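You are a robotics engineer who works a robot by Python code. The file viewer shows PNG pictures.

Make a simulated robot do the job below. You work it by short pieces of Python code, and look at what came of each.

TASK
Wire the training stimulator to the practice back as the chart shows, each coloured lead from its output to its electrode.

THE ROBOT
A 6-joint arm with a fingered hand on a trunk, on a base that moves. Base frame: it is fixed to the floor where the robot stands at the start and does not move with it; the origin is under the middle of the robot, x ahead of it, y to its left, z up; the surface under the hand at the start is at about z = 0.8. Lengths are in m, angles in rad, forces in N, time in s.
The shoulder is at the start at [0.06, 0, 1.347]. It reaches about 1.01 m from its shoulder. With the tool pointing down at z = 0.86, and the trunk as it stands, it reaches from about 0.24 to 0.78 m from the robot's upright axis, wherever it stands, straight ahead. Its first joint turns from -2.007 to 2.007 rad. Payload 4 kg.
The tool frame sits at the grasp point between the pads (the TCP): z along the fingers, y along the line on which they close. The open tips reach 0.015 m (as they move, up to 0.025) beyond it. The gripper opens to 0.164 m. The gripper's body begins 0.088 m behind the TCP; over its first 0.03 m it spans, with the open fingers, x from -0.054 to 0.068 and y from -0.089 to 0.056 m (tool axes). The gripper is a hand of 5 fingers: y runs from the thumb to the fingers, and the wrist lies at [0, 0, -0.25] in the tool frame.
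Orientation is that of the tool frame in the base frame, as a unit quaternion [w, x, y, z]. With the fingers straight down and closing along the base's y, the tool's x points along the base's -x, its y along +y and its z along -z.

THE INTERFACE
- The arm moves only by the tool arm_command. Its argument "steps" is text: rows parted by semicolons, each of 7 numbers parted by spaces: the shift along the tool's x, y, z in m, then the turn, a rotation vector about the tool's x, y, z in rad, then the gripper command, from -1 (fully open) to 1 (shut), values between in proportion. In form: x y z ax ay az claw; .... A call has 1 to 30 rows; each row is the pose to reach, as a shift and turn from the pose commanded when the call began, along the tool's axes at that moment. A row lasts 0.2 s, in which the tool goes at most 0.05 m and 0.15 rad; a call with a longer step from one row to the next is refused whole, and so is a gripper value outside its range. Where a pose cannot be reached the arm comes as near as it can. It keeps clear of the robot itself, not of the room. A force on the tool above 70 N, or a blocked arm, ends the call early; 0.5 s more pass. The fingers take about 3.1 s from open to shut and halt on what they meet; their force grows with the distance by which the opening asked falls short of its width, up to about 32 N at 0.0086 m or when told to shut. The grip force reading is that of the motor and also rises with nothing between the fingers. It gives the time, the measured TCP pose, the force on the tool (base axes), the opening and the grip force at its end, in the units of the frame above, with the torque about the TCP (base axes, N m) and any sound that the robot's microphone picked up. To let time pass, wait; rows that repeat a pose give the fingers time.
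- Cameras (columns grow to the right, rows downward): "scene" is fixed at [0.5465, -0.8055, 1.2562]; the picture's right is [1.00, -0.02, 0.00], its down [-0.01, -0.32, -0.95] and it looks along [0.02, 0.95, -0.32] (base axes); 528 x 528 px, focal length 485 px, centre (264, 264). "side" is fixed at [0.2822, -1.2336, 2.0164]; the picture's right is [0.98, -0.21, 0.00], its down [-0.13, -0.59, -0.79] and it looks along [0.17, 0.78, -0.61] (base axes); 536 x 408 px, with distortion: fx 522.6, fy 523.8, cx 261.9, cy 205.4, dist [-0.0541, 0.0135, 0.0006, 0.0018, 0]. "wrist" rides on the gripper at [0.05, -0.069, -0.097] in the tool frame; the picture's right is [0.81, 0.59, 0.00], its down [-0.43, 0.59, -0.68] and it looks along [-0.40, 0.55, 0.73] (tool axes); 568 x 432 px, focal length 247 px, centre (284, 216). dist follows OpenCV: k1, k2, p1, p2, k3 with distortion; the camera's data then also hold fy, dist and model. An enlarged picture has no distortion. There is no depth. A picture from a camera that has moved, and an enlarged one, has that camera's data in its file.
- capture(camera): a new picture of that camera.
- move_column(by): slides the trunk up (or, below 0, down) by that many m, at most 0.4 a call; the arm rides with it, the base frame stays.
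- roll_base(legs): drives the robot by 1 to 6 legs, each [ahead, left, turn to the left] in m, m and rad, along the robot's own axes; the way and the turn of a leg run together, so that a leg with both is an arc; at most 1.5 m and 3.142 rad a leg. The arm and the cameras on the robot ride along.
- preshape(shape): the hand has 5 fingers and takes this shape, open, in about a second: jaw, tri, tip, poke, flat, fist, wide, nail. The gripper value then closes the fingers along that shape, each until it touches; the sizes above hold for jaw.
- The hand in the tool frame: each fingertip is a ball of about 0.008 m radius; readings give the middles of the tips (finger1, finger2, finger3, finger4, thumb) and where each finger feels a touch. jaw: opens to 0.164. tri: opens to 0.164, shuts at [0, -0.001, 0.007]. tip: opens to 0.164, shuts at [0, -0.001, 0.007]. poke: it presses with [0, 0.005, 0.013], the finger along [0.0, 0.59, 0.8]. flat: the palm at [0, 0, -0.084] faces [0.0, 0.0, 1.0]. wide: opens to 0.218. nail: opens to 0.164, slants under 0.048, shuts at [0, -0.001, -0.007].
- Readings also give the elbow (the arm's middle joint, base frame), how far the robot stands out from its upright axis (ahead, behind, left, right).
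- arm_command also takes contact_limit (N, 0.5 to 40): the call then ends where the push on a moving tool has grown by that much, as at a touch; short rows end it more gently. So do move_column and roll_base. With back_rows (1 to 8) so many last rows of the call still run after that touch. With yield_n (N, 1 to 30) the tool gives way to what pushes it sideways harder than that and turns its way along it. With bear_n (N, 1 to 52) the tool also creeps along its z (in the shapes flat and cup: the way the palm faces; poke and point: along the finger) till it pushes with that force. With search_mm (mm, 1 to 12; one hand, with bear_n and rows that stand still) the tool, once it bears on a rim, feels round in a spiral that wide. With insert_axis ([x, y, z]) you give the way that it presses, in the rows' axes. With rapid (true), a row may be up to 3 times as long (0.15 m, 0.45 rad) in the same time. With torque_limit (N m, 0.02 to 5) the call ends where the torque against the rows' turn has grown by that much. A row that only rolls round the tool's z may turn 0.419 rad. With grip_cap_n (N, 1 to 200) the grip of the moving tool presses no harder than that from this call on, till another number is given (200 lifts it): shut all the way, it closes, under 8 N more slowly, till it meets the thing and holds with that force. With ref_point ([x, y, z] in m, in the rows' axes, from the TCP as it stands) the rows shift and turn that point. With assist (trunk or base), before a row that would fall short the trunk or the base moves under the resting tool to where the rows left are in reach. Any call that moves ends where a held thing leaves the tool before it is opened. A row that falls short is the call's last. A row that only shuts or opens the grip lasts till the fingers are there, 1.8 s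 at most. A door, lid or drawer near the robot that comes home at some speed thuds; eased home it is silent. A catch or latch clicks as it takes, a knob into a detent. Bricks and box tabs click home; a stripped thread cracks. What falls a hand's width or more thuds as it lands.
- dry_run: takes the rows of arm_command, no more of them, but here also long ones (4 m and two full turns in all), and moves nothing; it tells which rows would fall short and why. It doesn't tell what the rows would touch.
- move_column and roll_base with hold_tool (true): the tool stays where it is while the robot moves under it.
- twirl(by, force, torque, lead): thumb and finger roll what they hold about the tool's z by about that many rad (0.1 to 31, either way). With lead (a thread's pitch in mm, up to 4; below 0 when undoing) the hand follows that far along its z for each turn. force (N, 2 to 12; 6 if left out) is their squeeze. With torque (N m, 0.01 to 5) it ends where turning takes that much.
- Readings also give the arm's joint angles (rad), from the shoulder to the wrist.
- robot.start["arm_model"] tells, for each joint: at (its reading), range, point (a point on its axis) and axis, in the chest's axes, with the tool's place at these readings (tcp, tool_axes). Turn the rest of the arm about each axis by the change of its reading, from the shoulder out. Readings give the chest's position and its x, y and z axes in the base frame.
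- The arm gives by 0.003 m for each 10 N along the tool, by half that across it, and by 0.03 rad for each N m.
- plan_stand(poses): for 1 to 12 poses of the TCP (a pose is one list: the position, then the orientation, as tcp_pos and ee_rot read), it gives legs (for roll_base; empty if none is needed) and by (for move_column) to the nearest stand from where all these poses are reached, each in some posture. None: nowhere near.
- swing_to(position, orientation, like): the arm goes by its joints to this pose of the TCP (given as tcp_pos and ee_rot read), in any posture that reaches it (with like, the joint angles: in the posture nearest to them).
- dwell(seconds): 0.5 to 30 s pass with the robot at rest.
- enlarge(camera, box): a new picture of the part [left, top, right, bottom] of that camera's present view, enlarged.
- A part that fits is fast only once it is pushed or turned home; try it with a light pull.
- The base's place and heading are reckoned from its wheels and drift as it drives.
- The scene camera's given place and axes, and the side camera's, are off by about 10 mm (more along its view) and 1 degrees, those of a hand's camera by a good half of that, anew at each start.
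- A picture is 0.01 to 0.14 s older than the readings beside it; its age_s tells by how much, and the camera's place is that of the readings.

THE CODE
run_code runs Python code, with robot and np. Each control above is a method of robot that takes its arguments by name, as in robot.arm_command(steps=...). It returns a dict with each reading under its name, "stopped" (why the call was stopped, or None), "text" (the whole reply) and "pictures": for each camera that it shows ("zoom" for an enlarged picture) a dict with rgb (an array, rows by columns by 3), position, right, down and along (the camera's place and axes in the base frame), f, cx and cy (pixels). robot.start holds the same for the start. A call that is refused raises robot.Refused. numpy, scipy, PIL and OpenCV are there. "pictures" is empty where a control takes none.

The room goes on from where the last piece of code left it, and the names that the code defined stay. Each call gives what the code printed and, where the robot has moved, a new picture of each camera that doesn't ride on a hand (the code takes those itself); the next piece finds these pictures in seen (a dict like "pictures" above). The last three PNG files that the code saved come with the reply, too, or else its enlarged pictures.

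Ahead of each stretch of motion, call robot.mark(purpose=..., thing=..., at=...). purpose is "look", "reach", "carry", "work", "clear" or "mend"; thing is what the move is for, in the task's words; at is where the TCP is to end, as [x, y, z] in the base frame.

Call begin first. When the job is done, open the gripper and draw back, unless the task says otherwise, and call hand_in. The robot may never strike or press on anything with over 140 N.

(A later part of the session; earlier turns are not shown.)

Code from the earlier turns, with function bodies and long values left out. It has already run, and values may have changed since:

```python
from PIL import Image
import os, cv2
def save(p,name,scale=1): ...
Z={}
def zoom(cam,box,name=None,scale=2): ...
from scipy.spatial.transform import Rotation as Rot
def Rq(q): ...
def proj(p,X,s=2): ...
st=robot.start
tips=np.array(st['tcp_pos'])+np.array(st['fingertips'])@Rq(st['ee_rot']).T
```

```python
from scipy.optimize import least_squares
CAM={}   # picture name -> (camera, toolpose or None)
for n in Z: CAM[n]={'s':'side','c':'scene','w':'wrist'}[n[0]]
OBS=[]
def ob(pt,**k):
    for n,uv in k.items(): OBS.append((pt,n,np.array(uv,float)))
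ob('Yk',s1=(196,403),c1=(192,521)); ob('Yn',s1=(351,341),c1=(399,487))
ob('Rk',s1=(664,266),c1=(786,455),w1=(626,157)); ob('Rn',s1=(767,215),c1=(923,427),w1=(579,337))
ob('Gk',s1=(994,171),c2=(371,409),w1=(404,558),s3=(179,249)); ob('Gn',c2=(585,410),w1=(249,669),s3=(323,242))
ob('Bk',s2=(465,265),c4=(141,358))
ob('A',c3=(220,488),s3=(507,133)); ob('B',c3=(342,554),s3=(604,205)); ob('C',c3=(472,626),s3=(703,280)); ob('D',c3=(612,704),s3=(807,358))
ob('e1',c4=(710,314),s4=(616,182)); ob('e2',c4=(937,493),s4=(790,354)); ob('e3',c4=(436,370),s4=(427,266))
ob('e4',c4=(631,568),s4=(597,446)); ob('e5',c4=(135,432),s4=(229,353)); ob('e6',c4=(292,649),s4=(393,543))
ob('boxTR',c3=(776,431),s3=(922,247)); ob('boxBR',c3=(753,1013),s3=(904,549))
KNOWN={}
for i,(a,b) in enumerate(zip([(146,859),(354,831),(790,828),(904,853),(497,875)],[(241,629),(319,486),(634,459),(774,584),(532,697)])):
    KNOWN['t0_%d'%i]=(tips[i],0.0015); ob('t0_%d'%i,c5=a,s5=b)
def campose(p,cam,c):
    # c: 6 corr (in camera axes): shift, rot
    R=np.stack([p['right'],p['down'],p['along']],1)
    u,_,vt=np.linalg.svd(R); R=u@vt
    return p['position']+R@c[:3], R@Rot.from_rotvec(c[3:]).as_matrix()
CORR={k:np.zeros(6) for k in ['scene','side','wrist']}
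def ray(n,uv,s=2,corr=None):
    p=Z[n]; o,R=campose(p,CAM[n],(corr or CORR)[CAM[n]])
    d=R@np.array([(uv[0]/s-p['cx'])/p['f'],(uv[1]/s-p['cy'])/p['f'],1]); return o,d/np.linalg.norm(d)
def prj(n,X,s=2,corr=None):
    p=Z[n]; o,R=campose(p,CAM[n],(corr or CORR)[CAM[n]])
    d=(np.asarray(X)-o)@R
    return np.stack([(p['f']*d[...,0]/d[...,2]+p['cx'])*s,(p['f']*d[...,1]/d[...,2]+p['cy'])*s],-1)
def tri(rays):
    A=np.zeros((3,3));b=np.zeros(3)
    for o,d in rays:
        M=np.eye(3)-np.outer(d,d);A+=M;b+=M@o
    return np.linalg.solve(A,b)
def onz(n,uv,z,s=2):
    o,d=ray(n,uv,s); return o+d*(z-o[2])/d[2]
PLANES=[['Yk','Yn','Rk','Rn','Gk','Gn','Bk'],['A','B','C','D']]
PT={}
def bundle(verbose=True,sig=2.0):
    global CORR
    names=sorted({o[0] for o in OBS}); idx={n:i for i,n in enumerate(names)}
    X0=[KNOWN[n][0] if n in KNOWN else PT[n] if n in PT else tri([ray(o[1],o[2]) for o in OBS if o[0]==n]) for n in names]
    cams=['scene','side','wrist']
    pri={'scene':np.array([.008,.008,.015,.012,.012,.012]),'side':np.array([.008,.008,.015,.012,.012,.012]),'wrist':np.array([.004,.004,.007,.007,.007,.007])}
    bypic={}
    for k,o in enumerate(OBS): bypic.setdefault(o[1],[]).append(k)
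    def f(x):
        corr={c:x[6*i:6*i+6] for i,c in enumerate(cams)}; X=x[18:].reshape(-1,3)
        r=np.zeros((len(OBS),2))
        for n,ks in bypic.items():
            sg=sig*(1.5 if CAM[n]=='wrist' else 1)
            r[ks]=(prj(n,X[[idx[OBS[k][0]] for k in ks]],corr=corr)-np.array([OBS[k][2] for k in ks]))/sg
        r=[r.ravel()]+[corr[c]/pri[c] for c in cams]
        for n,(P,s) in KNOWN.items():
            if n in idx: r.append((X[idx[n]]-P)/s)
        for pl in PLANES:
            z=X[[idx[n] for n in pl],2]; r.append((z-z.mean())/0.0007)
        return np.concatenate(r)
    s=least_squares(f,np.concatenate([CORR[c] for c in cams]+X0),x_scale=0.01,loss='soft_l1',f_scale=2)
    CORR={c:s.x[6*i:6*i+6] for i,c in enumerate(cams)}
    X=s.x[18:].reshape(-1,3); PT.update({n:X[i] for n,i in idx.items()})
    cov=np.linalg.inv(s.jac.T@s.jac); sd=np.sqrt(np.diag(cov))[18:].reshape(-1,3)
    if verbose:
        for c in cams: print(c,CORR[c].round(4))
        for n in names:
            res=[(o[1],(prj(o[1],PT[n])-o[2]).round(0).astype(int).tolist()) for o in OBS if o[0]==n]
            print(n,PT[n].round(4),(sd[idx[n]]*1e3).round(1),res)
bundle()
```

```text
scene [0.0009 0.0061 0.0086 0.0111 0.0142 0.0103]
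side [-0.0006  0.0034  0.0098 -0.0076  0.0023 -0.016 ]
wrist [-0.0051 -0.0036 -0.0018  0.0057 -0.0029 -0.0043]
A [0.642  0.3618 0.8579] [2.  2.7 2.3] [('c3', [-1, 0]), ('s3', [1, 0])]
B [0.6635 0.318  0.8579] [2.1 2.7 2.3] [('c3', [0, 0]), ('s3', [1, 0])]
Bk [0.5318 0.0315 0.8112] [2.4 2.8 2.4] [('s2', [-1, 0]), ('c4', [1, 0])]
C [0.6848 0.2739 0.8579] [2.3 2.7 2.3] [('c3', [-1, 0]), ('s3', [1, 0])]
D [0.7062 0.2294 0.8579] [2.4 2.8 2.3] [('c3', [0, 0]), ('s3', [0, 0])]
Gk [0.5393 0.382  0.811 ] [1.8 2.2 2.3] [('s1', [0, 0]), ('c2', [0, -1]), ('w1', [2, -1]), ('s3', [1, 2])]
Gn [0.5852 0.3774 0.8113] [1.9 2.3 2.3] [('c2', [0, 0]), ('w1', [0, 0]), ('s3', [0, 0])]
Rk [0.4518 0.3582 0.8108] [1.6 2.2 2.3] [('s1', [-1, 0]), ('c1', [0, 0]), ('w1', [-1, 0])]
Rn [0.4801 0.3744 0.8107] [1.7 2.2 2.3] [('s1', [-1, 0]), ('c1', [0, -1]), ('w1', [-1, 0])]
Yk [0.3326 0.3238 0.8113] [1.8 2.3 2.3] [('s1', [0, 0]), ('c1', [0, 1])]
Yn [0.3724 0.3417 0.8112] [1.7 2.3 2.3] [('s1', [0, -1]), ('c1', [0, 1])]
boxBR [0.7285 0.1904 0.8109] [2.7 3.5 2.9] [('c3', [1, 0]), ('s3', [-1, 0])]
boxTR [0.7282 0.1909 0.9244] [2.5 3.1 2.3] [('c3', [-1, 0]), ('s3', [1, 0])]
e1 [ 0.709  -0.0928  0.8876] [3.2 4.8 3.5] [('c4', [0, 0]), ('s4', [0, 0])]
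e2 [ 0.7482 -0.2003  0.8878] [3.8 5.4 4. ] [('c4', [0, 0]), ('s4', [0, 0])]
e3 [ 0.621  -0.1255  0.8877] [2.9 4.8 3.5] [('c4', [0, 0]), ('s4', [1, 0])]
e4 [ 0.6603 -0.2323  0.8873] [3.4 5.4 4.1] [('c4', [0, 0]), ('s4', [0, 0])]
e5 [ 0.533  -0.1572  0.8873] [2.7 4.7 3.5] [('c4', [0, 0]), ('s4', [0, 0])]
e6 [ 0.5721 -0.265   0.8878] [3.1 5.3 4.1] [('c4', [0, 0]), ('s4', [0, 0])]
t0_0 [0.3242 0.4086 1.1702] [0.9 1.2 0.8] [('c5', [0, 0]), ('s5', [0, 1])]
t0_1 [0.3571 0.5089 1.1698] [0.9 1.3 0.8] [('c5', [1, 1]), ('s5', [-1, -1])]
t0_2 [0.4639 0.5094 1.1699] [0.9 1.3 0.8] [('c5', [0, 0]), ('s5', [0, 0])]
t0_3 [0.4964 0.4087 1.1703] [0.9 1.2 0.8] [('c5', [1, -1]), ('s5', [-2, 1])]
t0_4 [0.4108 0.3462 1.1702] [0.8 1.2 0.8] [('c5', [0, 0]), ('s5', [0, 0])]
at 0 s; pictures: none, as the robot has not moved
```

```python
zc=0.811
for nm,pts in {'Rk':[(626,157),(679,182),(810,246),(851,266)],'Rn':[(579,337),(626,363),(750,429),(807,462)],'Gk':[(404,558),(443,589),(544,685),(574,710)],'Gn':[(249,669),(291,696),(405,763),(459,793)]}.items():
    P=np.array([onz('w1',u,zc) for u in pts]); d=P[-1]-P[0]
    print(nm,P.round(4).tolist(),np.linalg.norm(P-P[0],axis=1).round(4),np.degrees(np.arctan2(d[1],d[0])))
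print('dia',np.linalg.norm(onz('w1',(683,149),zc)-onz('w1',(668,213),zc)), np.linalg.norm(onz('w1',(817,214),zc)-onz('w1',(800,277),zc)))
Z['side0']=zoom('side',[140,130,440,360]); CAM['side0']='side'
def plan(n,x0,x1,y0,y1,z,res=0.001):
    xs=np.arange(x1,x0,-res); ys=np.arange(y1,y0,-res)
    X=np.stack(np.broadcast_arrays(xs[:,None],ys[None,:],z),-1)
    uv=prj(n,X,s=1).astype(np.float32)
    im=cv2.remap(Z[n]['rgb'],uv[...,0]-.5,uv[...,1]-.5,cv2.INTER_CUBIC)
    for x in np.arange(np.ceil(x0*10)/10,x1,0.1):
        r=int((x1-x)/res); cv2.line(im,(0,r),(im.shape[1],r),(255,0,255),1); cv2.putText(im,'%.1f'%x,(2,r-2),0,.5,(255,255,255))
    for y in np.arange(np.ceil(y0*10)/10,y1,0.1):
        c=int((y1-y)/res); cv2.line(im,(c,0),(c,im.shape[0]),(255,0,255),1); cv2.putText(im,'%.1f'%y,(c+2,12),0,.5,(255,255,255))
    return im
Image.fromarray(plan('side0',0.2,1.0,-0.5,0.6,0.806)).save('plan.png')
save(Z['side0'],'side0.png',2)
```

```text
Rk [[0.4516, 0.3583, 0.811], [0.4459, 0.3672, 0.811], [0.4319, 0.3902, 0.811], [0.4274, 0.3976, 0.811]] [0.     0.0106 0.0375 0.0461] 121.600807168102
Rn [[0.4798, 0.3745, 0.811], [0.4752, 0.3835, 0.811], [0.4624, 0.4075, 0.811], [0.4567, 0.4192, 0.811]] [0.     0.0101 0.0373 0.0503] 117.42887409007034
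Gk [[0.5397, 0.382, 0.811], [0.5374, 0.3913, 0.811], [0.5338, 0.4189, 0.811], [0.5321, 0.4268, 0.811]] [0.     0.0096 0.0373 0.0454] 99.66746194593692
Gn [[0.5854, 0.3773, 0.811], [0.5823, 0.3867, 0.811], [0.5724, 0.4123, 0.811], [0.5673, 0.4245, 0.811]] [0.     0.01   0.0374 0.0506] 110.97458626195578
dia 0.010950486110980666 0.011147570743790355
at 0 s; pictures: plan.png, side0.png
```

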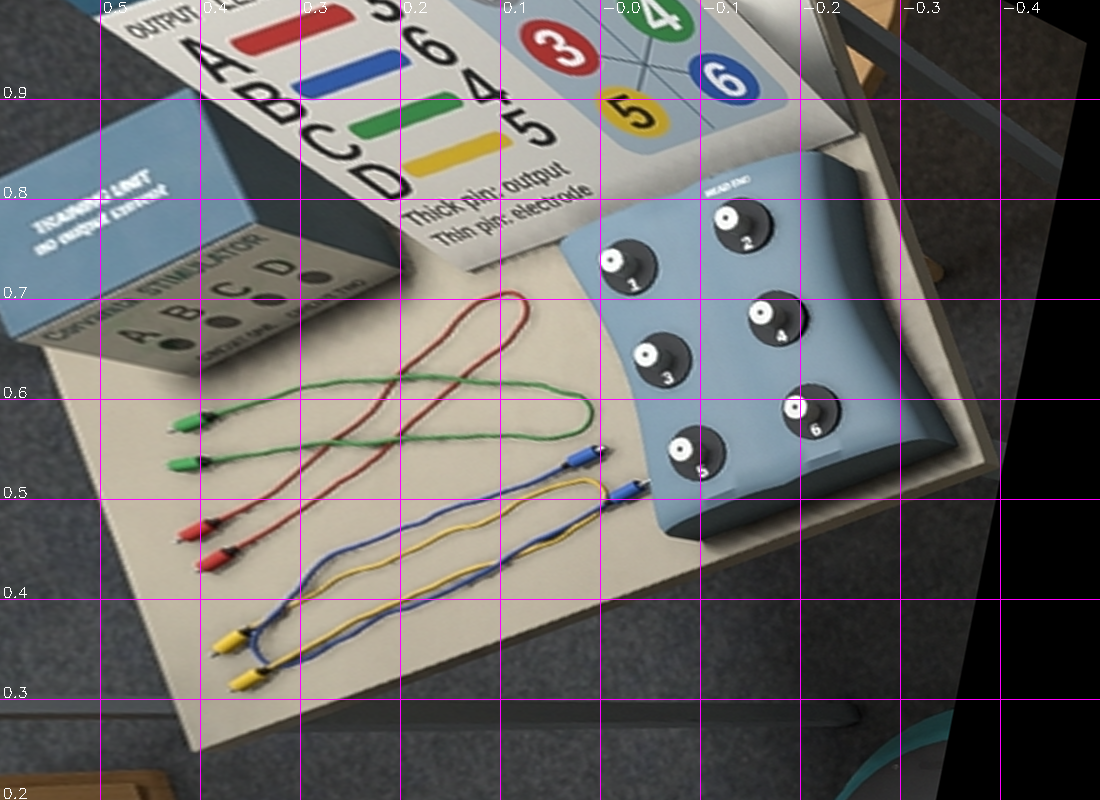

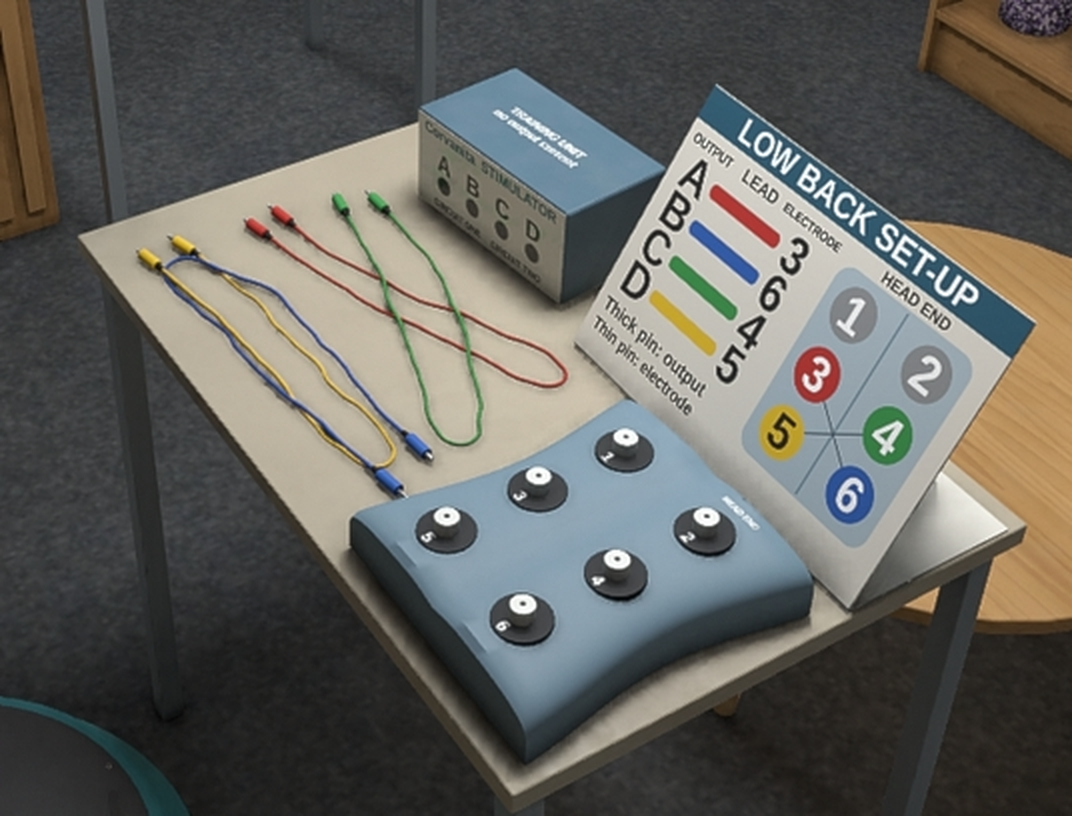

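```python
robot.mark(purpose='reach',thing='green lead, thick plug',at=[0.535,0.405,0.812])
r=robot.preshape(shape='nail'); print(r['text'])
LAST=r
p=zoom('scene',[125,55,255,165],'c6'); p=zoom('side',[140,45,260,136],'s6'); CAM['c6']='scene'; CAM['s6']='side'
w=robot.capture(camera='wrist')['pictures']['wrist']; save(w,'w.png',2)
```

```text
time: 0.9
tcp_pos: [0.4106, 0.4367, 1.1767]
ee_rot: [0.0, 0.0, 1.0, -0.001]
ft_force: [-1.0, -0.1, 0.5]
wrist_torque: [0.04, -0.04, -0.03]
finger_gap: 0.164
grip_force: 0.0
shape: nail
fingertips: [[0.1126, -0.0355, -0.0097], [0.0529, 0.0734, 0.0069], [-0.0527, 0.0726, 0.0068], [-0.1116, -0.0364, -0.0105], [-0.0006, -0.0907, 0.0072]]
joint angles: [-0.894, 0.515, 0.0, 1.684, 0.002, 0.942, -0.679]
elbow: [0.1906, 0.161, 1.6351]
trunk travel left (down, up): [-0.875, 0.115]
robot x, y, heading: [0.0007, 0.0031, 0.001]
stands out: [0.535, 0.308, 0.522, 0.308]
chest position: [0.0018, 0.0044, 1.3468]
chest axes: [[1.0, 0.0, -0.0009], [0.0, 1.0, -0.0024], [0.0009, 0.0024, 1.0]]
at 1 s; pictures: scene, side, c6.png, s6.png, w.png
```

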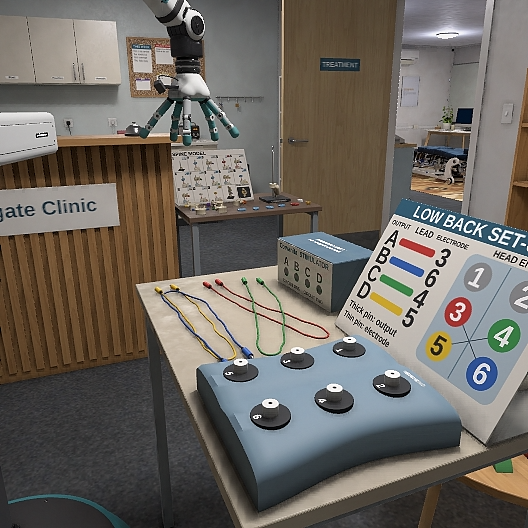

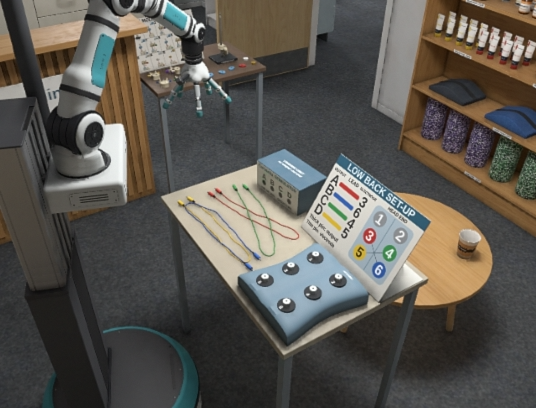

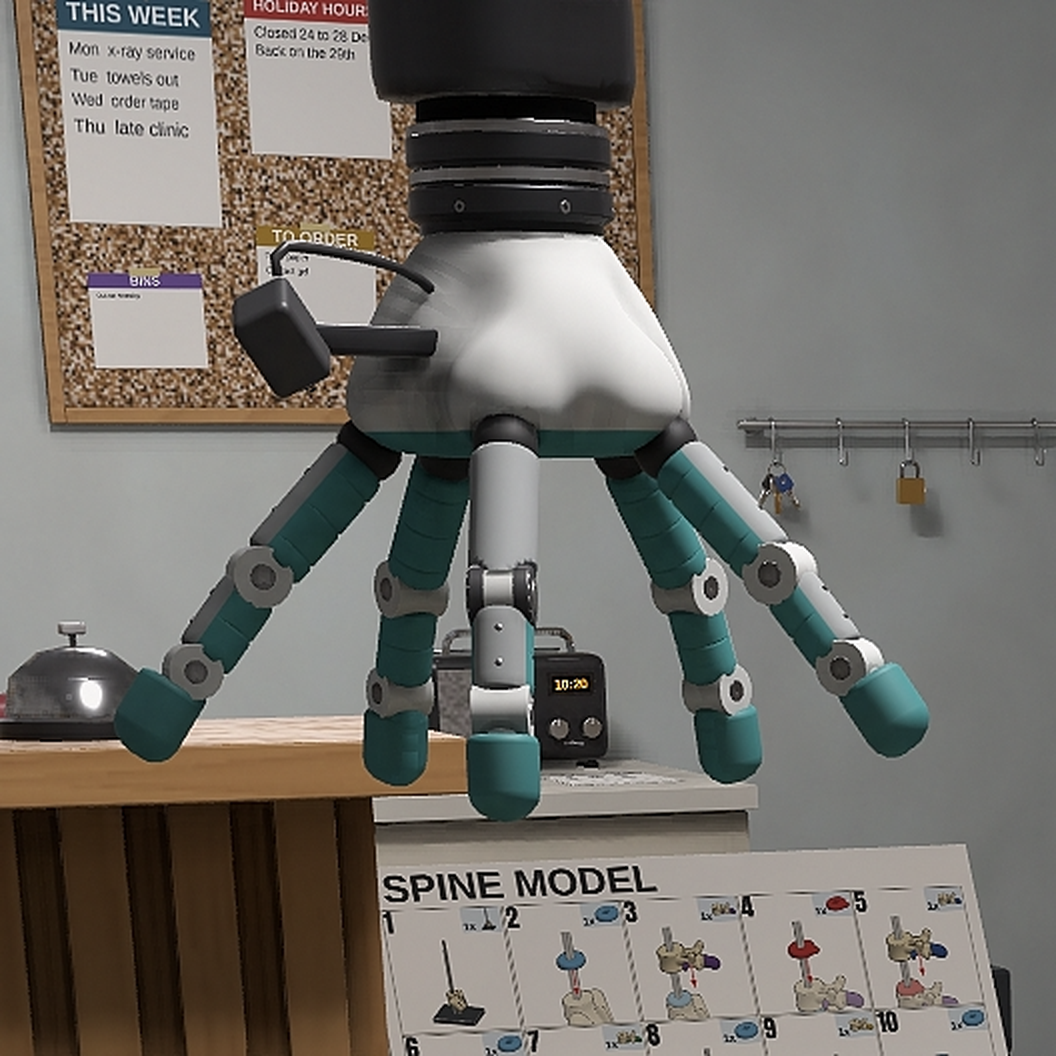

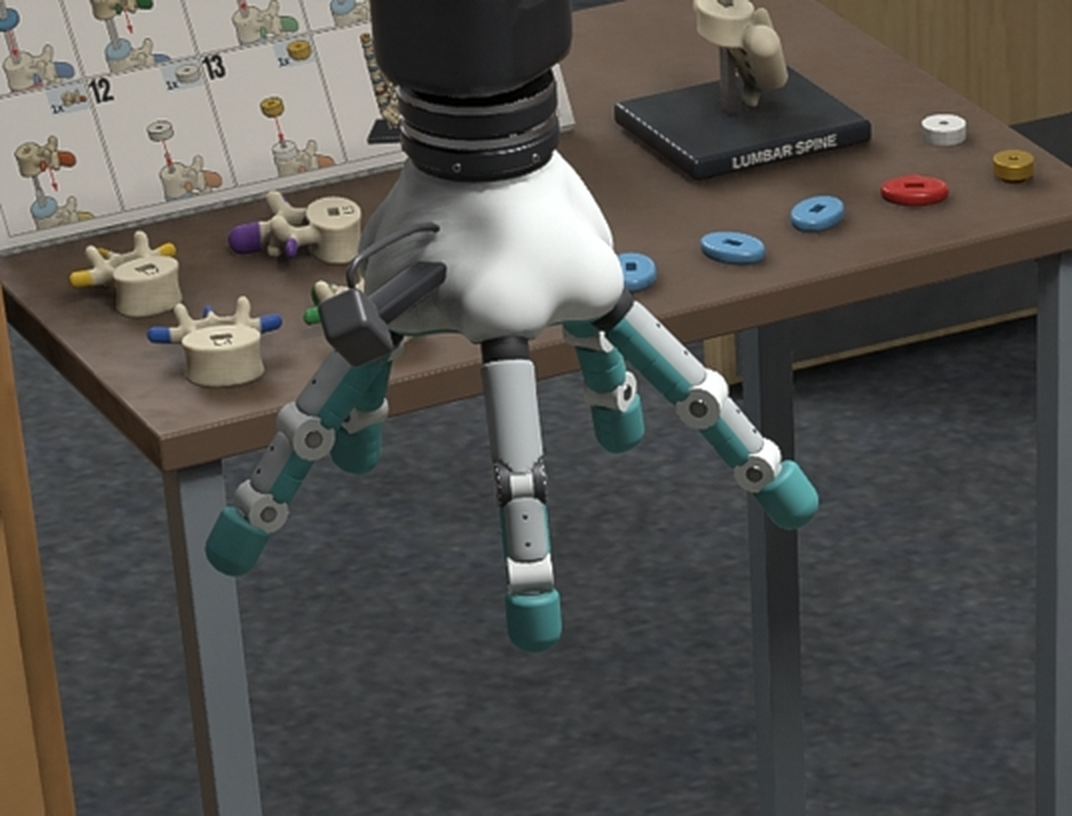

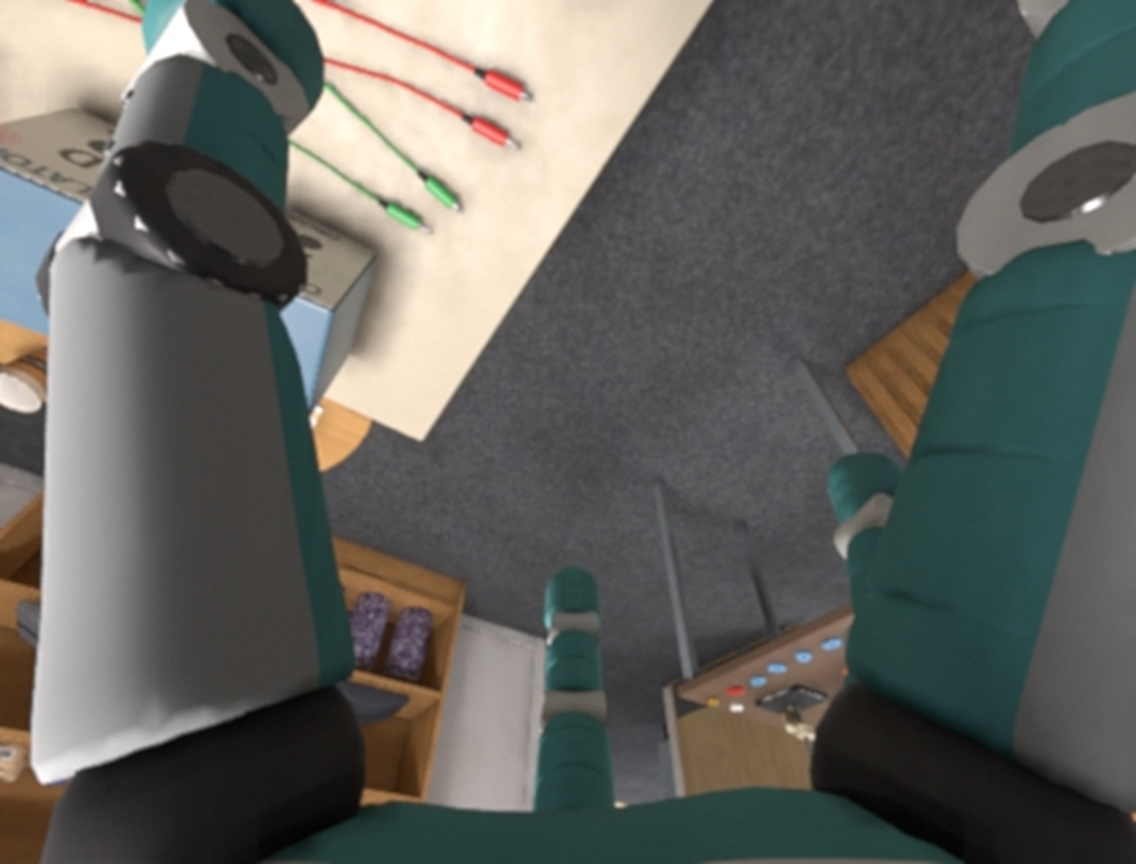

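```python
ob('boxTL',c3=(119,129),side0=(419,109)); ob('boxTLb',c3=(638,44),side0=(516,68))
bundle(False)
for k in ['boxTL','boxTLb','boxTR','boxBR']: print(k,PT[k].round(4))
print('back corner',onz('s4',(20,420),0.805), 'back far',onz('s4',(1012,570),0.805))
print('chart corners',onz('side0',(576,347),0.805),onz('side0',(851,609),0.805))
print('table',[onz('side0',u,0.805).round(3) for u in [(78,237),(513,796),(1026,527)]])
# plug widths
def width(n,a,b,X):
    o,d1=ray(n,a);o,d2=ray(n,b); return np.linalg.norm(d1-d2)*np.linalg.norm(X-o)
print('dia',width('s2',(512,271),(474,312),PT['Bk']),width('s2',(384,425),(345,465),PT['Bk']),width('w1',(683,149),(668,213),PT['Rk']),width('c1',(861,350),(826,386),PT['Rn']))
print('post',width('s2',(601,635),(713,635),PT['e5']),'hole',width('s2',(647,628),(668,628),PT['e5']))
print('pins',width('s2',(583,356),(566,375),PT['Bk']),width('s2',(470,524),(460,534),PT['Bk']))
for nm,n,pts in [('Bk','s2',[(465,265),(493,291),(571,362),(594,384)]),('Bn','s2',[(334,417),(364,444),(448,518)]),('Yk','s1',[(196,403),(170,382),(103,331),(86,317)]),('Yn','s1',[(351,341),(323,322),(247,275),(215,256)])]:
    P=np.array([onz(n,u,zc) for u in pts]); d=P[-1]-P[0]
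    print(nm,P.round(4).tolist(),np.linalg.norm(P-P[0],axis=1).round(4),np.degrees(np.arctan2(d[1],d[0])))
# finger joints of finger4 in the open jaw and the spread pose
Rt=Rq(st['ee_rot']); tp=np.array(st['tcp_pos'])
def onplane(n,uv,p0,nrm):
    o,d=ray(n,uv); return o+d*((p0-o)@nrm)/(d@nrm)
az=np.radians(198); er=Rt@np.array([np.cos(az),np.sin(az),0]); nrm=np.cross(er,Rt[:,2])
for uv in [(715,410),(825,610),(880,755),(904,853)]:
    X=onplane('c5',uv,tp,nrm)-tp; print('r,z',round(X@er,4),round(X@Rt[:,2],4))
```

```text
boxTL [0.6234 0.4069 0.9243]
boxTLb [0.7436 0.4641 0.927 ]
boxTR [0.7282 0.1909 0.9244]
boxBR [0.7285 0.1905 0.8109]
back corner [ 0.45897413 -0.09945545  0.805     ] back far [ 0.83122347 -0.25509795  0.805     ]
chart corners [0.72885153 0.12749433 0.805     ] [ 0.86976643 -0.25411044  0.805     ]
table [array([0.248, 0.407, 0.805]), array([ 0.539, -0.384,  0.805]), array([ 1.063, -0.193,  0.805])]
dia 0.012185988342128841 0.012124690012487921 0.010844872953930313 0.010713063948562182
post 0.021800667010186247 hole 0.004088192629225224
pins 0.005552869177571256 0.0030672201412853335
Bk [[0.5319, 0.0317, 0.811], [0.5363, 0.0224, 0.811], [0.5485, -0.0027, 0.811], [0.552, -0.0103, 0.811]] [0.     0.0103 0.0382 0.0465] -64.44395844707874
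Bn [[0.4953, -0.0096, 0.811], [0.5001, -0.0189, 0.811], [0.5135, -0.0442, 0.811]] [0.     0.0105 0.0391] -62.294132159760366
Yk [[0.3327, 0.324, 0.811], [0.3273, 0.3336, 0.811], [0.3129, 0.3571, 0.811], [0.3093, 0.3636, 0.811]] [0.     0.011  0.0386 0.046 ] 120.61443584963118
Yn [[0.3723, 0.3417, 0.811], [0.3663, 0.3507, 0.811], [0.3498, 0.3734, 0.811], [0.3428, 0.3827, 0.811]] [0.     0.0108 0.0388 0.0505] 125.71746854211679
r,z 0.0479 -0.0894
r,z 0.0728 -0.0464
r,z 0.085 -0.0148
r,z 0.0901 0.0068
at 1 s; pictures: none, as the robot has not moved
```

```python
AM=robot.start['arm_model']; JI=[0,1,3,4,5,6]
at=np.array(AM['at']); AP=np.array(AM['point']); AA=np.array(AM['axis']); RNG=np.array(AM['range'])
T0=np.array(AM['tool_axes']).T
def chest(r): return np.array(r['chest position']),np.array(r['chest axes']).T
def fk(q,ch):
    R=np.eye(3);t=np.zeros(3);pts=[]
    for i in JI:
        pts.append(R@AP[i]+t)
        Ri=Rot.from_rotvec(AA[i]/np.linalg.norm(AA[i])*(q[i]-at[i])).as_matrix()
        t=R@(AP[i]-Ri@AP[i])+t; R=R@Ri
    return ch[1]@(R@np.array(AM['tcp'])+t)+ch[0], ch[1]@R@T0, [ch[1]@p+ch[0] for p in pts]
def ik(p,R,q0,ch):
    def f(x):
        q=np.zeros(7);q[JI]=x;pp,RR,_=fk(q,ch)
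        return np.r_[pp-p,0.2*Rot.from_matrix(RR@R.T).as_rotvec()]
    s=least_squares(f,np.array(q0)[JI],method='lm'); q=np.zeros(7);q[JI]=s.x
    return q,np.linalg.norm(s.fun)
def margin(q): return np.minimum(q-RNG[:,0],RNG[:,1]-q)[JI]
FAZ=np.radians([-18,54,126,198,-90]); UP=np.array([0,0,1.])
def dirv(az): return np.array([np.cos(np.radians(az)),np.sin(np.radians(az)),0])
def handR(f,b,alpha,pair):
    # f: plug direction, b: unit vector (perp. to f) to the side of the pinching fingers; pair bisector azimuth in tool frame (deg)
    a=np.radians(alpha); z=np.cos(a)*f+np.sin(a)*b; y=np.cos(a)*b-np.sin(a)*f
    R=np.stack([np.cross(y,z),y,z],1)
    return R@Rot.from_euler('z',90-pair,degrees=True).as_matrix()
def pinchpt(r,pair): return np.array([r*np.cos(np.radians(36))*np.cos(np.radians(pair)),r*np.cos(np.radians(36))*np.sin(np.radians(pair)),0.007])
def spheres(r):
    S=[]
    for az in FAZ:
        e=np.array([np.cos(az),np.sin(az),0]); B=np.array([0.048,-0.0894]); D=np.array([r,-0.0148]); L1,L2=0.0497,0.0338
        d=np.linalg.norm(D-B); a=(L1**2-L2**2+d*d)/(2*d); h=np.sqrt(max(L1**2-a*a,0)); u=(D-B)/d; M=B+a*u+h*np.array([u[1],-u[0]])
        for P,Q,rad in [(B,M,.0115),(M,D,.011),(D,np.array([r,0.0]),.0105)]:
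            for t in np.linspace(0,1,4):
                c=P+(Q-P)*t; S.append([*(e*c[0]+[0,0,c[1]]),rad])
        S.append([*(e*r+[0,0,.007]),.008]); S.append([*(e*.038+[0,0,-.1]),.019])
    for z,rad in [(-.13,.045),(-.16,.036),(-.19,.04),(-.22,.045),(-.25,.055)]: S.append([0,0,z,rad])
    S.append([.054,-.074,-.103,.019])
    return np.array(S)
bn=PT['D']-PT['A']; bn[2]=0; bt=bn/np.linalg.norm(bn); BN=np.array([-bt[1],bt[0],0]); print('insert az',np.degrees(np.arctan2(BN[1],BN[0])))
def boxdist(X):
    c=(PT['A']+PT['D'])/2; d=X-c; loc=np.stack([d@BN-0.068,d@bt,X[:,2]-0.865],1)
    q=np.abs(loc)-[0.068,0.121,0.062]
    return np.linalg.norm(np.maximum(q,0),axis=1)+np.minimum(q.max(1),0)
ZT=0.805
def clear(p,R,r):
    S=spheres(r); X=p+S[:,:3]@R.T; db=boxdist(X)-S[:,3]; dt=X[:,2]-ZT-S[:,3]
    m=S[:,3]>0.0081
    return round(db.min(),4),S[db.argmin(),:3].round(3).tolist(),round(dt[m].min(),4)
ch=chest(LAST); q0=np.array(LAST['joint angles']); print(fk(q0,ch)[0])
PL={'Gn':(PT['Gn'],111),'Gk':(PT['Gk'],99.7),'Rn':(PT['Rn'],117.4),'Rk':(PT['Rk'],121.6),'Yn':(PT['Yn'],125.7),'Yk':(PT['Yk'],120.6),'Bk':(PT['Bk'],-64.4),'Bn':(np.array([0.4953,-0.0096,0.811]),-62.3)}
for nm in ['Gn','Gk']:
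  for pair in [90,162]:
    for al,dy in [(28,0),(28,-10),(35,0),(35,-10),(45,0)]:
        f=dirv(PL[nm][1]+dy); R=handR(f,-UP,al,pair); P=PL[nm][0]+dirv(PL[nm][1])*0.017; P[2]=ZT+.008
        p=P-R@pinchpt(.028,pair)
        q,e=ik(p,R,[-.3,1.2,0,1.1,1.2,1.1,1.5],ch)
        print(nm,pair,al,dy,clear(p,R,.028),q.round(2),round(e,4),margin(q).min().round(2))
```

```text
insert az 25.867760143690784
[0.40962949 0.43620277 1.17895615]
Gn 90 28 0 (np.float64(-0.0148), [0.048, -0.016, -0.04], np.float64(0.0008)) [-0.31  1.77  0.    0.69  1.2   1.23  0.74] 0.0 0.18
Gn 90 28 -10 (np.float64(-0.0094), [0.048, -0.016, -0.04], np.float64(0.0008)) [-0.31  1.65  0.    0.96  1.4   1.1   0.6 ] 0.0 0.32
Gn 90 35 0 (np.float64(-0.0154), [0.048, -0.016, -0.04], np.float64(0.0015)) [-0.34  1.66  0.    0.82  1.15  1.11  0.75] 0.0 0.3
Gn 90 35 -10 (np.float64(-0.0112), [0.048, -0.016, -0.04], np.float64(0.0015)) [-0.34  1.57  0.    1.04  1.35  0.98  0.65] 0.0 0.43
Gn 90 45 0 (np.float64(-0.0144), [0.047, -0.015, -0.056], np.float64(0.0024)) [-0.39  1.56  0.    0.95  1.05  0.95  0.82] 0.0 0.46
Gn 162 28 0 (np.float64(-0.0148), [0.03, 0.041, -0.04], np.float64(0.0008)) [-0.31  1.77  0.    0.69  1.2   1.23 -0.52] 0.0 0.18
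Gn 162 28 -10 (np.float64(-0.0094), [0.03, 0.041, -0.04], np.float64(0.0008)) [-0.31  1.65  0.    0.96  1.4   1.1  -0.65] 0.0 0.32
Gn 162 35 0 (np.float64(-0.0154), [0.03, 0.041, -0.04], np.float64(0.0015)) [-0.34  1.66  0.    0.82  1.15  1.11 -0.51] 0.0 0.3
Gn 162 35 -10 (np.float64(-0.0112), [0.03, 0.041, -0.04], np.float64(0.0015)) [-0.34  1.57  0.    1.04  1.35  0.98 -0.61] 0.0 0.43
Gn 162 45 0 (np.float64(-0.0144), [0.029, 0.04, -0.056], np.float64(0.0024)) [-0.39  1.56  0.    0.95  1.05  0.95 -0.44] 0.0 0.46
Gk 90 28 0 (np.float64(0.0274), [0.048, -0.016, -0.04], np.float64(0.0008)) [-0.35  1.56  0.    1.19  1.53  1.06  0.45] 0.0 0.36
Gk 90 28 -10 (np.float64(0.0343), [0.048, -0.016, -0.04], np.float64(0.0008)) [-0.37  1.51  0.    1.34  1.78  1.    0.33] 0.0 0.42
Gk 90 35 0 (np.float64(0.0256), [0.048, -0.016, -0.04], np.float64(0.0015)) [-0.38  1.49  0.    1.25  1.49  0.93  0.49] 0.0 0.48
Gk 90 35 -10 (np.float64(0.0312), [0.048, -0.016, -0.04], np.float64(0.0015)) [-0.4   1.45  0.    1.38  1.74  0.87  0.38] 0.0 0.54
Gk 90 45 0 (np.float64(0.0249), [0.048, -0.016, -0.04], np.float64(0.0024)) [-0.44  1.41  0.    1.31  1.4   0.77  0.61] 0.0 0.65
Gk 162 28 0 (np.float64(0.0274), [0.03, 0.041, -0.04], np.float64(0.0008)) [-0.35  1.56  0.    1.19  1.53  1.06 -0.81] 0.0 0.36
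Gk 162 28 -10 (np.float64(0.0343), [0.03, 0.041, -0.04], np.float64(0.0008)) [-0.37  1.51  0.    1.34  1.78  1.   -0.93] 0.0 0.42
Gk 162 35 0 (np.float64(0.0256), [0.03, 0.041, -0.04], np.float64(0.0015)) [-0.38  1.49  0.    1.25  1.49  0.93 -0.76] 0.0 0.48
Gk 162 35 -10 (np.float64(0.0312), [0.03, 0.041, -0.04], np.float64(0.0015)) [-0.4   1.45  0.    1.38  1.74  0.87 -0.88] 0.0 0.54
Gk 162 45 0 (np.float64(0.0249), [0.03, 0.041, -0.04], np.float64(0.0024)) [-0.44  1.41  0.    1.31  1.4   0.77 -0.65] 0.0 0.65
at 1 s; pictures: none, as the robot has not moved
```

```python
RIGHT=bt.copy()
for s in 'ABCD':
  for rho in [-30,-15,0,15,30]:
    b=np.cos(np.radians(rho))*-UP+np.sin(np.radians(rho))*RIGHT
    R=handR(BN,b,25,90); P=PT[s]-BN*0.022-b*0.002; p=P-R@pinchpt(.023,90)
    q,e=ik(p,R,[-.4,1.2,0,1.3,0,-.8,2.9],ch)
    print(s,rho,clear(p,R,.008),q.round(2),round(e,4),margin(q).min().round(2))
for s in ['e3','e4','e5','e6']:
  for eaz in [-20,20,60]:
    R=handR(-UP,dirv(eaz),25,90); P=PT[s]+UP*0.022; p=P-R@pinchpt(.023,90)
    q,e=ik(p,R,[.3,1.0,0,1.3,0,.5,-.5],ch)
    print(s,eaz,q.round(2),round(e,4),margin(q).min().round(2))
for nm in PL:
    f=dirv(PL[nm][1]); R=handR(f,-UP,25,90); P=PL[nm][0]+f*0.017; P[2]=ZT+.008
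    p=P-R@pinchpt(.028,90)
    q,e=ik(p,R,[-.3,1.2,0,1.1,1.2,1.1,.5] if nm[0]!='B' else [-.3,1.2,0,1.1,-1.2,1.1,-.5],ch)
    print(nm,clear(p,R,.028),q.round(2),round(e,4),margin(q).min().round(2))
```

```text
A -30 (np.float64(0.0028), [0.0, -0.008, 0.007], np.float64(0.0484)) [-0.47  1.41  0.    1.64 -0.22 -1.1   3.73] 0.0 -0.73
A -15 (np.float64(0.0028), [0.0, -0.008, 0.007], np.float64(0.0566)) [-0.54  1.37  0.    1.66 -0.04 -1.04  3.43] 0.0 -0.43
A 0 (np.float64(0.0028), [0.0, -0.008, 0.007], np.float64(0.0583)) [-0.61  1.36  0.    1.66  0.17 -1.02  3.12] 0.0 -0.12
A 15 (np.float64(0.0028), [0.0, -0.008, 0.007], np.float64(0.0566)) [-0.69  1.38  0.    1.63  0.38 -1.03  2.8 ] 0.0 0.2
A 30 (np.float64(0.0028), [0.0, -0.008, 0.007], np.float64(0.0484)) [-0.75  1.42  0.    1.57  0.57 -1.07  2.49] 0.0 0.35
B -30 (np.float64(0.0025), [0.0, -0.008, 0.007], np.float64(0.0485)) [-0.36  1.41  0.    1.63 -0.34 -1.1   3.75] 0.0 -0.74
B -15 (np.float64(0.0025), [0.0, -0.008, 0.007], np.float64(0.0566)) [-0.43  1.37  0.    1.67 -0.15 -1.05  3.45] 0.0 -0.44
B 0 (np.float64(0.0025), [0.0, -0.008, 0.007], np.float64(0.0584)) [-0.5   1.36  0.    1.68  0.05 -1.03  3.14] 0.0 -0.13
B 15 (np.float64(0.0025), [0.0, -0.008, 0.007], np.float64(0.0566)) [-0.58  1.37  0.    1.66  0.26 -1.04  2.82] 0.0 0.18
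B 30 (np.float64(0.0025), [0.0, -0.008, 0.007], np.float64(0.0485)) [-0.65  1.41  0.    1.61  0.45 -1.09  2.52] 0.0 0.33
C -30 (np.float64(0.0026), [0.0, -0.008, 0.007], np.float64(0.0484)) [-0.25  1.41  0.    1.61 -0.46 -1.08  3.77] 0.0 -0.77
C -15 (np.float64(0.0026), [0.0, -0.008, 0.007], np.float64(0.0566)) [-0.31  1.37  0.    1.66 -0.27 -1.04  3.46] 0.0 -0.46
C 0 (np.float64(0.0026), [0.0, -0.008, 0.007], np.float64(0.0583)) [-0.39  1.36  0.    1.68 -0.07 -1.03  3.15] 0.0 -0.15
C 15 (np.float64(0.0026), [0.0, -0.008, 0.007], np.float64(0.0566)) [-0.47  1.37  0.    1.67  0.14 -1.05  2.84] 0.0 0.16
C 30 (np.float64(0.0026), [0.0, -0.008, 0.007], np.float64(0.0484)) [-0.54  1.41  0.    1.63  0.33 -1.1   2.54] 0.0 0.32
D -30 (np.float64(0.0028), [0.0, -0.008, 0.007], np.float64(0.0484)) [-0.14  1.42  0.    1.57 -0.58 -1.06  3.8 ] 0.0 -0.8
D -15 (np.float64(0.0028), [0.0, -0.008, 0.007], np.float64(0.0566)) [-0.2   1.38  0.    1.63 -0.39 -1.02  3.49] 0.0 -0.48
D 0 (np.float64(0.0028), [0.0, -0.008, 0.007], np.float64(0.0584)) [-0.28  1.36  0.    1.66 -0.19 -1.02  3.17] 0.0 -0.16
D 15 (np.float64(0.0028), [0.0, -0.008, 0.007], np.float64(0.0566)) [-0.35  1.37  0.    1.66  0.02 -1.04  2.85] 0.0 0.15
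D 30 (np.float64(0.0028), [0.0, -0.008, 0.007], np.float64(0.0484)) [-0.42  1.41  0.    1.63  0.21 -1.1   2.55] 0.0 0.32
e3 -20 [ 0.19  0.96  0.    1.93  0.37 -0.19 -0.21] 0.0 0.64
e3 20 [ 0.37  0.99  0.    1.85 -1.45 -0.28  0.78] 0.0 0.72
e3 60 [ 0.44  1.09  0.    1.58  0.83  0.61 -2.21] 0.0 0.79
e4 -20 [ 0.38  1.04  0.    1.7  -0.32 -0.04  0.3 ] 0.0 0.87
e4 20 [ 0.52  1.1   0.    1.56  1.05  0.38 -1.84] 0.0 1.01
e4 60 [ 0.57  1.26  0.    1.19  0.62  0.82 -2.07] 0.0 0.6
e5 -20 [ 0.31  0.91  0.    2.16  0.04 -0.36 -0.01] 0.0 0.41
e5 20 [ 0.52  0.93  0.    2.06 -1.19 -0.35  0.35] 0.0 0.51
e5 60 [ 0.58  1.01  0.    1.8   0.92  0.56 -2.47] 0.0 0.53
e6 -20 [ 0.52  0.97  0.    1.92 -0.39 -0.19  0.23] 0.0 0.65
e6 20 [ 0.67  1.02  0.    1.76  1.27  0.39 -2.21] 0.0 0.79
e6 60 [ 0.7   1.15  0.    1.44  0.66  0.75 -2.27] 0.0 0.66
Gn (np.float64(-0.0146), [0.048, -0.016, -0.04], np.float64(-0.0004)) [-0.3   1.82  0.    0.61  1.23  1.29  0.75] 0.0 0.13
Gk (np.float64(0.0283), [0.048, -0.016, -0.04], np.float64(-0.0004)) [-0.33  1.59  0.    1.15  1.54  1.11  0.44] 0.0 0.31
Rn (np.float64(0.0684), [0.054, -0.074, -0.103], np.float64(-0.0004)) [-0.35  1.6   0.    1.13  1.28  1.22  0.44] 0.0 0.19
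Rk (np.float64(0.0975), [0.054, -0.074, -0.103], np.float64(-0.0004)) [-0.35  1.57  0.    1.21  1.22  1.23  0.37] 0.0 0.18
Yn (np.float64(0.1616), [0.0, 0.0, -0.25], np.float64(-0.0004)) [-0.38  1.5   0.    1.46  1.25  1.18  0.19] 0.0 0.23
Yk (np.float64(0.2201), [0.054, -0.074, -0.103], np.float64(-0.0004)) [-0.37  1.47  0.    1.65  1.39  1.14  0.03] 0.0 0.27
Bk (np.float64(0.1857), [-0.047, -0.015, -0.073], np.float64(-0.0004)) [-0.52  1.48  0.    1.55 -1.45  1.15 -0.12] 0.0 0.27
Bn (np.float64(0.2394), [-0.046, -0.015, -0.089], np.float64(-0.0004)) [-0.47  1.46  0.    1.72 -1.6   1.14  0.04] 0.0 0.28
at 1 s; pictures: none, as the robot has not moved
```

```python
from scipy.spatial.transform import Slerp
from scipy.interpolate import PchipInterpolator
PAIR=162
def qR(R):
    q=Rot.from_matrix(R).as_quat(); return [float(q[3]),float(q[0]),float(q[1]),float(q[2])]
def cur(): return np.array(LAST['tcp_pos']),Rq(LAST['ee_rot'])
def g_of_r(r): return float(np.clip(1-(2*r-0.016)/0.082,-1,1))
GRIP=-1.0
def brief(r):
    ks=['time','tcp_pos','ft_force','wrist_torque','finger_gap','grip_force','joint angles']
    print('stopped:',r['stopped'],{k:r.get(k) for k in ks})
    known=set(robot.start.keys())
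    print('  tips',r['fingertips'],{k:v for k,v in r.items() if k not in known})
def rowtext(poses,grips):
    p0,R0=cur(); out=[]
    for (p,R),g in zip(poses,grips):
        out.append(' '.join('%.5f'%v for v in [*(R0.T@(p-p0)),*Rot.from_matrix(R0.T@R).as_rotvec(),g]))
    return '; '.join(out)
def send(poses,grips=None,quiet=False,**kw):
    global LAST,GRIP
    if grips is None: grips=GRIP
    if np.isscalar(grips): grips=[grips]*len(poses)
    r=robot.arm_command(steps=rowtext(poses,grips),**kw); LAST=r; GRIP=grips[-1]
    if not quiet: brief(r)
    return r
def path(wps,dp=0.035,da=0.12,nmin=2,start=None,ease=True):
    W=[start or cur()]+list(wps)
    P=np.array([w[0] for w in W]); RR=Rot.from_matrix([w[1] for w in W])
    d=np.maximum(np.linalg.norm(np.diff(P,axis=0),axis=1)/dp,(RR[1:]*RR[:-1].inv()).magnitude()/da)+1e-6
    s=np.r_[0,np.cumsum(d)]; sp=PchipInterpolator(s,P) ; sl=Slerp(s,RR)
    n=max(nmin,int(np.ceil(s[-1])))
    while True:
        v=np.ones(n)
        if ease and n>=5: v[0]=.45;v[1]=.8;v[-1]=.35;v[-2]=.7
        u=np.minimum(np.cumsum(v)/v.sum()*s[-1],s[-1]); pp=sp(u); rr=sl(u)
        a=np.linalg.norm(np.diff(np.vstack([P[0],pp]),axis=0),axis=1).max()
        b=(rr*Rot.concatenate([RR[0],rr[:-1]]).inv()).magnitude().max() if n>1 else (rr[0]*RR[0].inv()).magnitude()
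        if a<=min(dp*1.25,0.048) and b<=min(da*1.15,0.145): break
        n+=1
    return [(pp[i],rr[i].as_matrix()) for i in range(n)]
def check(poses,r=0.008,q=None):
    q=np.array(LAST['joint angles']) if q is None else q; ch=chest(LAST); mm=9;st_=0;cb=9;ct=9;em=0
    for i,(p,R) in enumerate(poses):
        q2,e=ik(p,R,q,ch); st_=max(st_,np.abs(q2-q).max()); q=q2; mm=min(mm,margin(q).min()); em=max(em,e)
        c=clear(p,R,r if np.isscalar(r) else r[i]); cb=min(cb,c[0]); ct=min(ct,c[2])
    print('rows',len(poses),'joint margin %.2f max step %.2f err %.4f box %.4f table %.4f'%(mm,st_,em,cb,ct),q.round(2)); return q
def grasp_pose(boot,az,alpha=25,r=0.028,along=0.016,h=0.008):
    f=dirv(az); R=handR(f,-UP,alpha,PAIR); P=np.array(boot)+f*along; P[2]=ZT+h
    return P-R@pinchpt(r,PAIR),R
pg,Rg=grasp_pose(PT['Gk'],99.7,alpha=26)
hi=pg+UP*0.20-dirv(99.7)*0.03-BN*0.02
qh,e=ik(hi,Rg,[-.33,1.2,0,1.3,-1.6,-1.0,2.3],ch); print(qh.round(2),e,clear(hi,Rg,0.09))
q0=np.array(LAST['joint angles'])
for t in np.linspace(0,1,9):
    p,R,_=fk(q0+(qh-q0)*t,ch); print(p.round(3),clear(p,R,0.09))
```

```text
[-0.27  1.02  0.    1.71 -1.67 -1.12  2.35] 3.3645240563889207e-16 (np.float64(0.0669), [-0.053, 0.073, 0.007], np.float64(0.1555))
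[0.41  0.436 1.179] (np.float64(0.2674), [-0.086, -0.028, 0.007], np.float64(0.3633))
[0.503 0.424 1.15 ] (np.float64(0.2288), [-0.086, -0.028, 0.007], np.float64(0.3137))
[0.578 0.416 1.131] (np.float64(0.1873), [0.0, -0.09, 0.007], np.float64(0.2834))
[0.63  0.413 1.116] (np.float64(0.1363), [0.0, -0.09, 0.007], np.float64(0.2513))
[0.656 0.414 1.1  ] (np.float64(0.1024), [0.0, -0.09, 0.007], np.float64(0.2241))
[0.656 0.415 1.081] (np.float64(0.0865), [0.0, -0.09, 0.007], np.float64(0.2065))
[0.63  0.409 1.061] (np.float64(0.0549), [-0.086, -0.028, 0.007], np.float64(0.1786))
[0.584 0.393 1.044] (np.float64(0.0729), [-0.053, 0.073, 0.007], np.float64(0.1539))
[0.523 0.363 1.036] (np.float64(0.0669), [-0.053, 0.073, 0.007], np.float64(0.1555))
at 1 s; pictures: none, as the robot has not moved
```

```python
robot.mark(purpose='reach',thing='green lead, thick plug',at=pg.round(3).tolist())
LAST=robot.preshape(shape='jaw')
LAST=robot.swing_to(position=hi.tolist(),orientation=qR(Rg),like=qh.tolist()); brief(LAST)
NP=[0]
def pic(cam,box=None,name=None,center=None,half=None,scale=2,out=True):
    if center is not None:
        base=robot.start['pictures'][cam] if cam!='wrist' else robot.capture(camera='wrist')['pictures']['wrist']
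        Z['_']=base; CAM['_']=cam; u=prj('_',center,s=1)
        if cam=='side':
            xn=(u-[base['cx'],base['cy']])/base['f']; r2=xn@xn; u=np.array([base['cx'],base['cy']])+xn*base['f']*(1+base['dist'][0]*r2+base['dist'][1]*r2*r2)
        H,Wd=base['rgb'].shape[:2]; hy=half*H/Wd
        u=np.clip(u,[half,hy],[Wd-half,H-hy]); box=[int(round(v)) for v in [u[0]-half,u[1]-hy,u[0]+half,u[1]+hy]]
    NP[0]+=1; name=name or '%s%d'%({'scene':'C','side':'S','wrist':'W'}[cam],NP[0])
    p=robot.enlarge(camera=cam,box=box)['pictures']['zoom'] if box is not None else robot.capture(camera=cam)['pictures'][cam]
    Z[name]=p; CAM[name]=cam; POSE[name]=LAST
    if out: save(p,name+'.png',scale)
    return name
POSE={}
pre=pg+UP*0.035-dirv(99.7)*0.012
ps=path([(pre,Rg)],dp=0.016); n=len(ps)
gs=[max(-1,min(g_of_r(0.029),-1+0.14*(i+1))) for i in range(n)]
rr=[(1-g)*0.041+0.008+0.01 for g in gs]
check(ps,rr); print(np.round(gs,2))
```

```text
stopped: None {'time': 7.6, 'tcp_pos': [0.523, 0.3638, 1.0362], 'ft_force': [-0.4, 0.2, 0.1], 'wrist_torque': [-0.07, -0.02, -0.02], 'finger_gap': 0.164, 'grip_force': 0.1, 'joint angles': [-0.274, 1.009, 0.0, 1.719, -1.67, -1.115, 2.346]}
  tips [[0.086, -0.028, 0.0056], [0.0529, 0.0734, 0.0069], [-0.0527, 0.0726, 0.0068], [-0.0862, -0.0282, 0.0059], [-0.0006, -0.0907, 0.0072]] {}
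rows 11 joint margin 0.30 max step 0.06 err 0.0000 box 0.0203 table 0.0276 [-0.32  1.48  0.    1.29 -1.61 -1.1   2.31]
[-0.86 -0.72 -0.58 -0.44 -0.3  -0.16 -0.02  0.12  0.26  0.4   0.49]
at 8 s; pictures: scene, side
```

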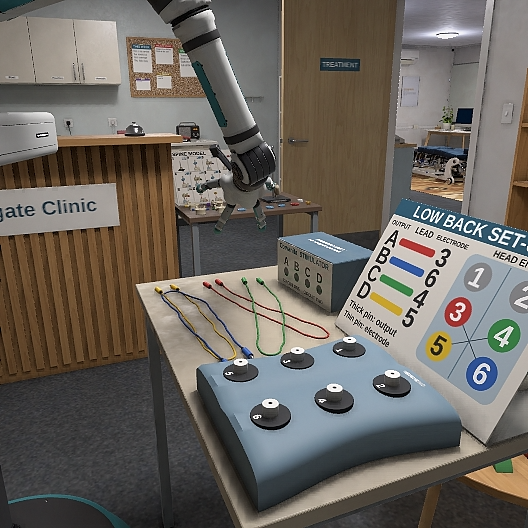

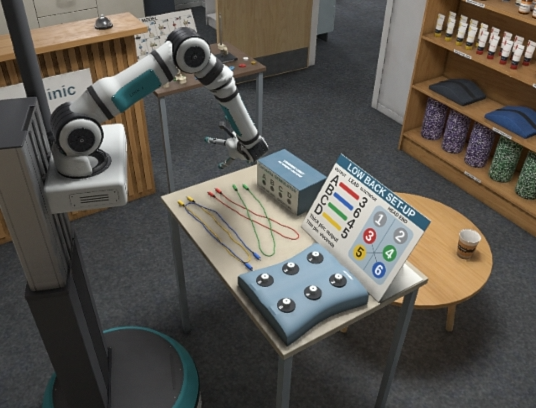

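```python
print(pic('wrist'))
print(pic('scene',center=np.array(LAST['tcp_pos']),half=55))
print(pic('side',center=np.array(LAST['tcp_pos']),half=55))
```

```text
W1
C2
S3
at 8 s; pictures: W1.png, C2.png, S3.png
```

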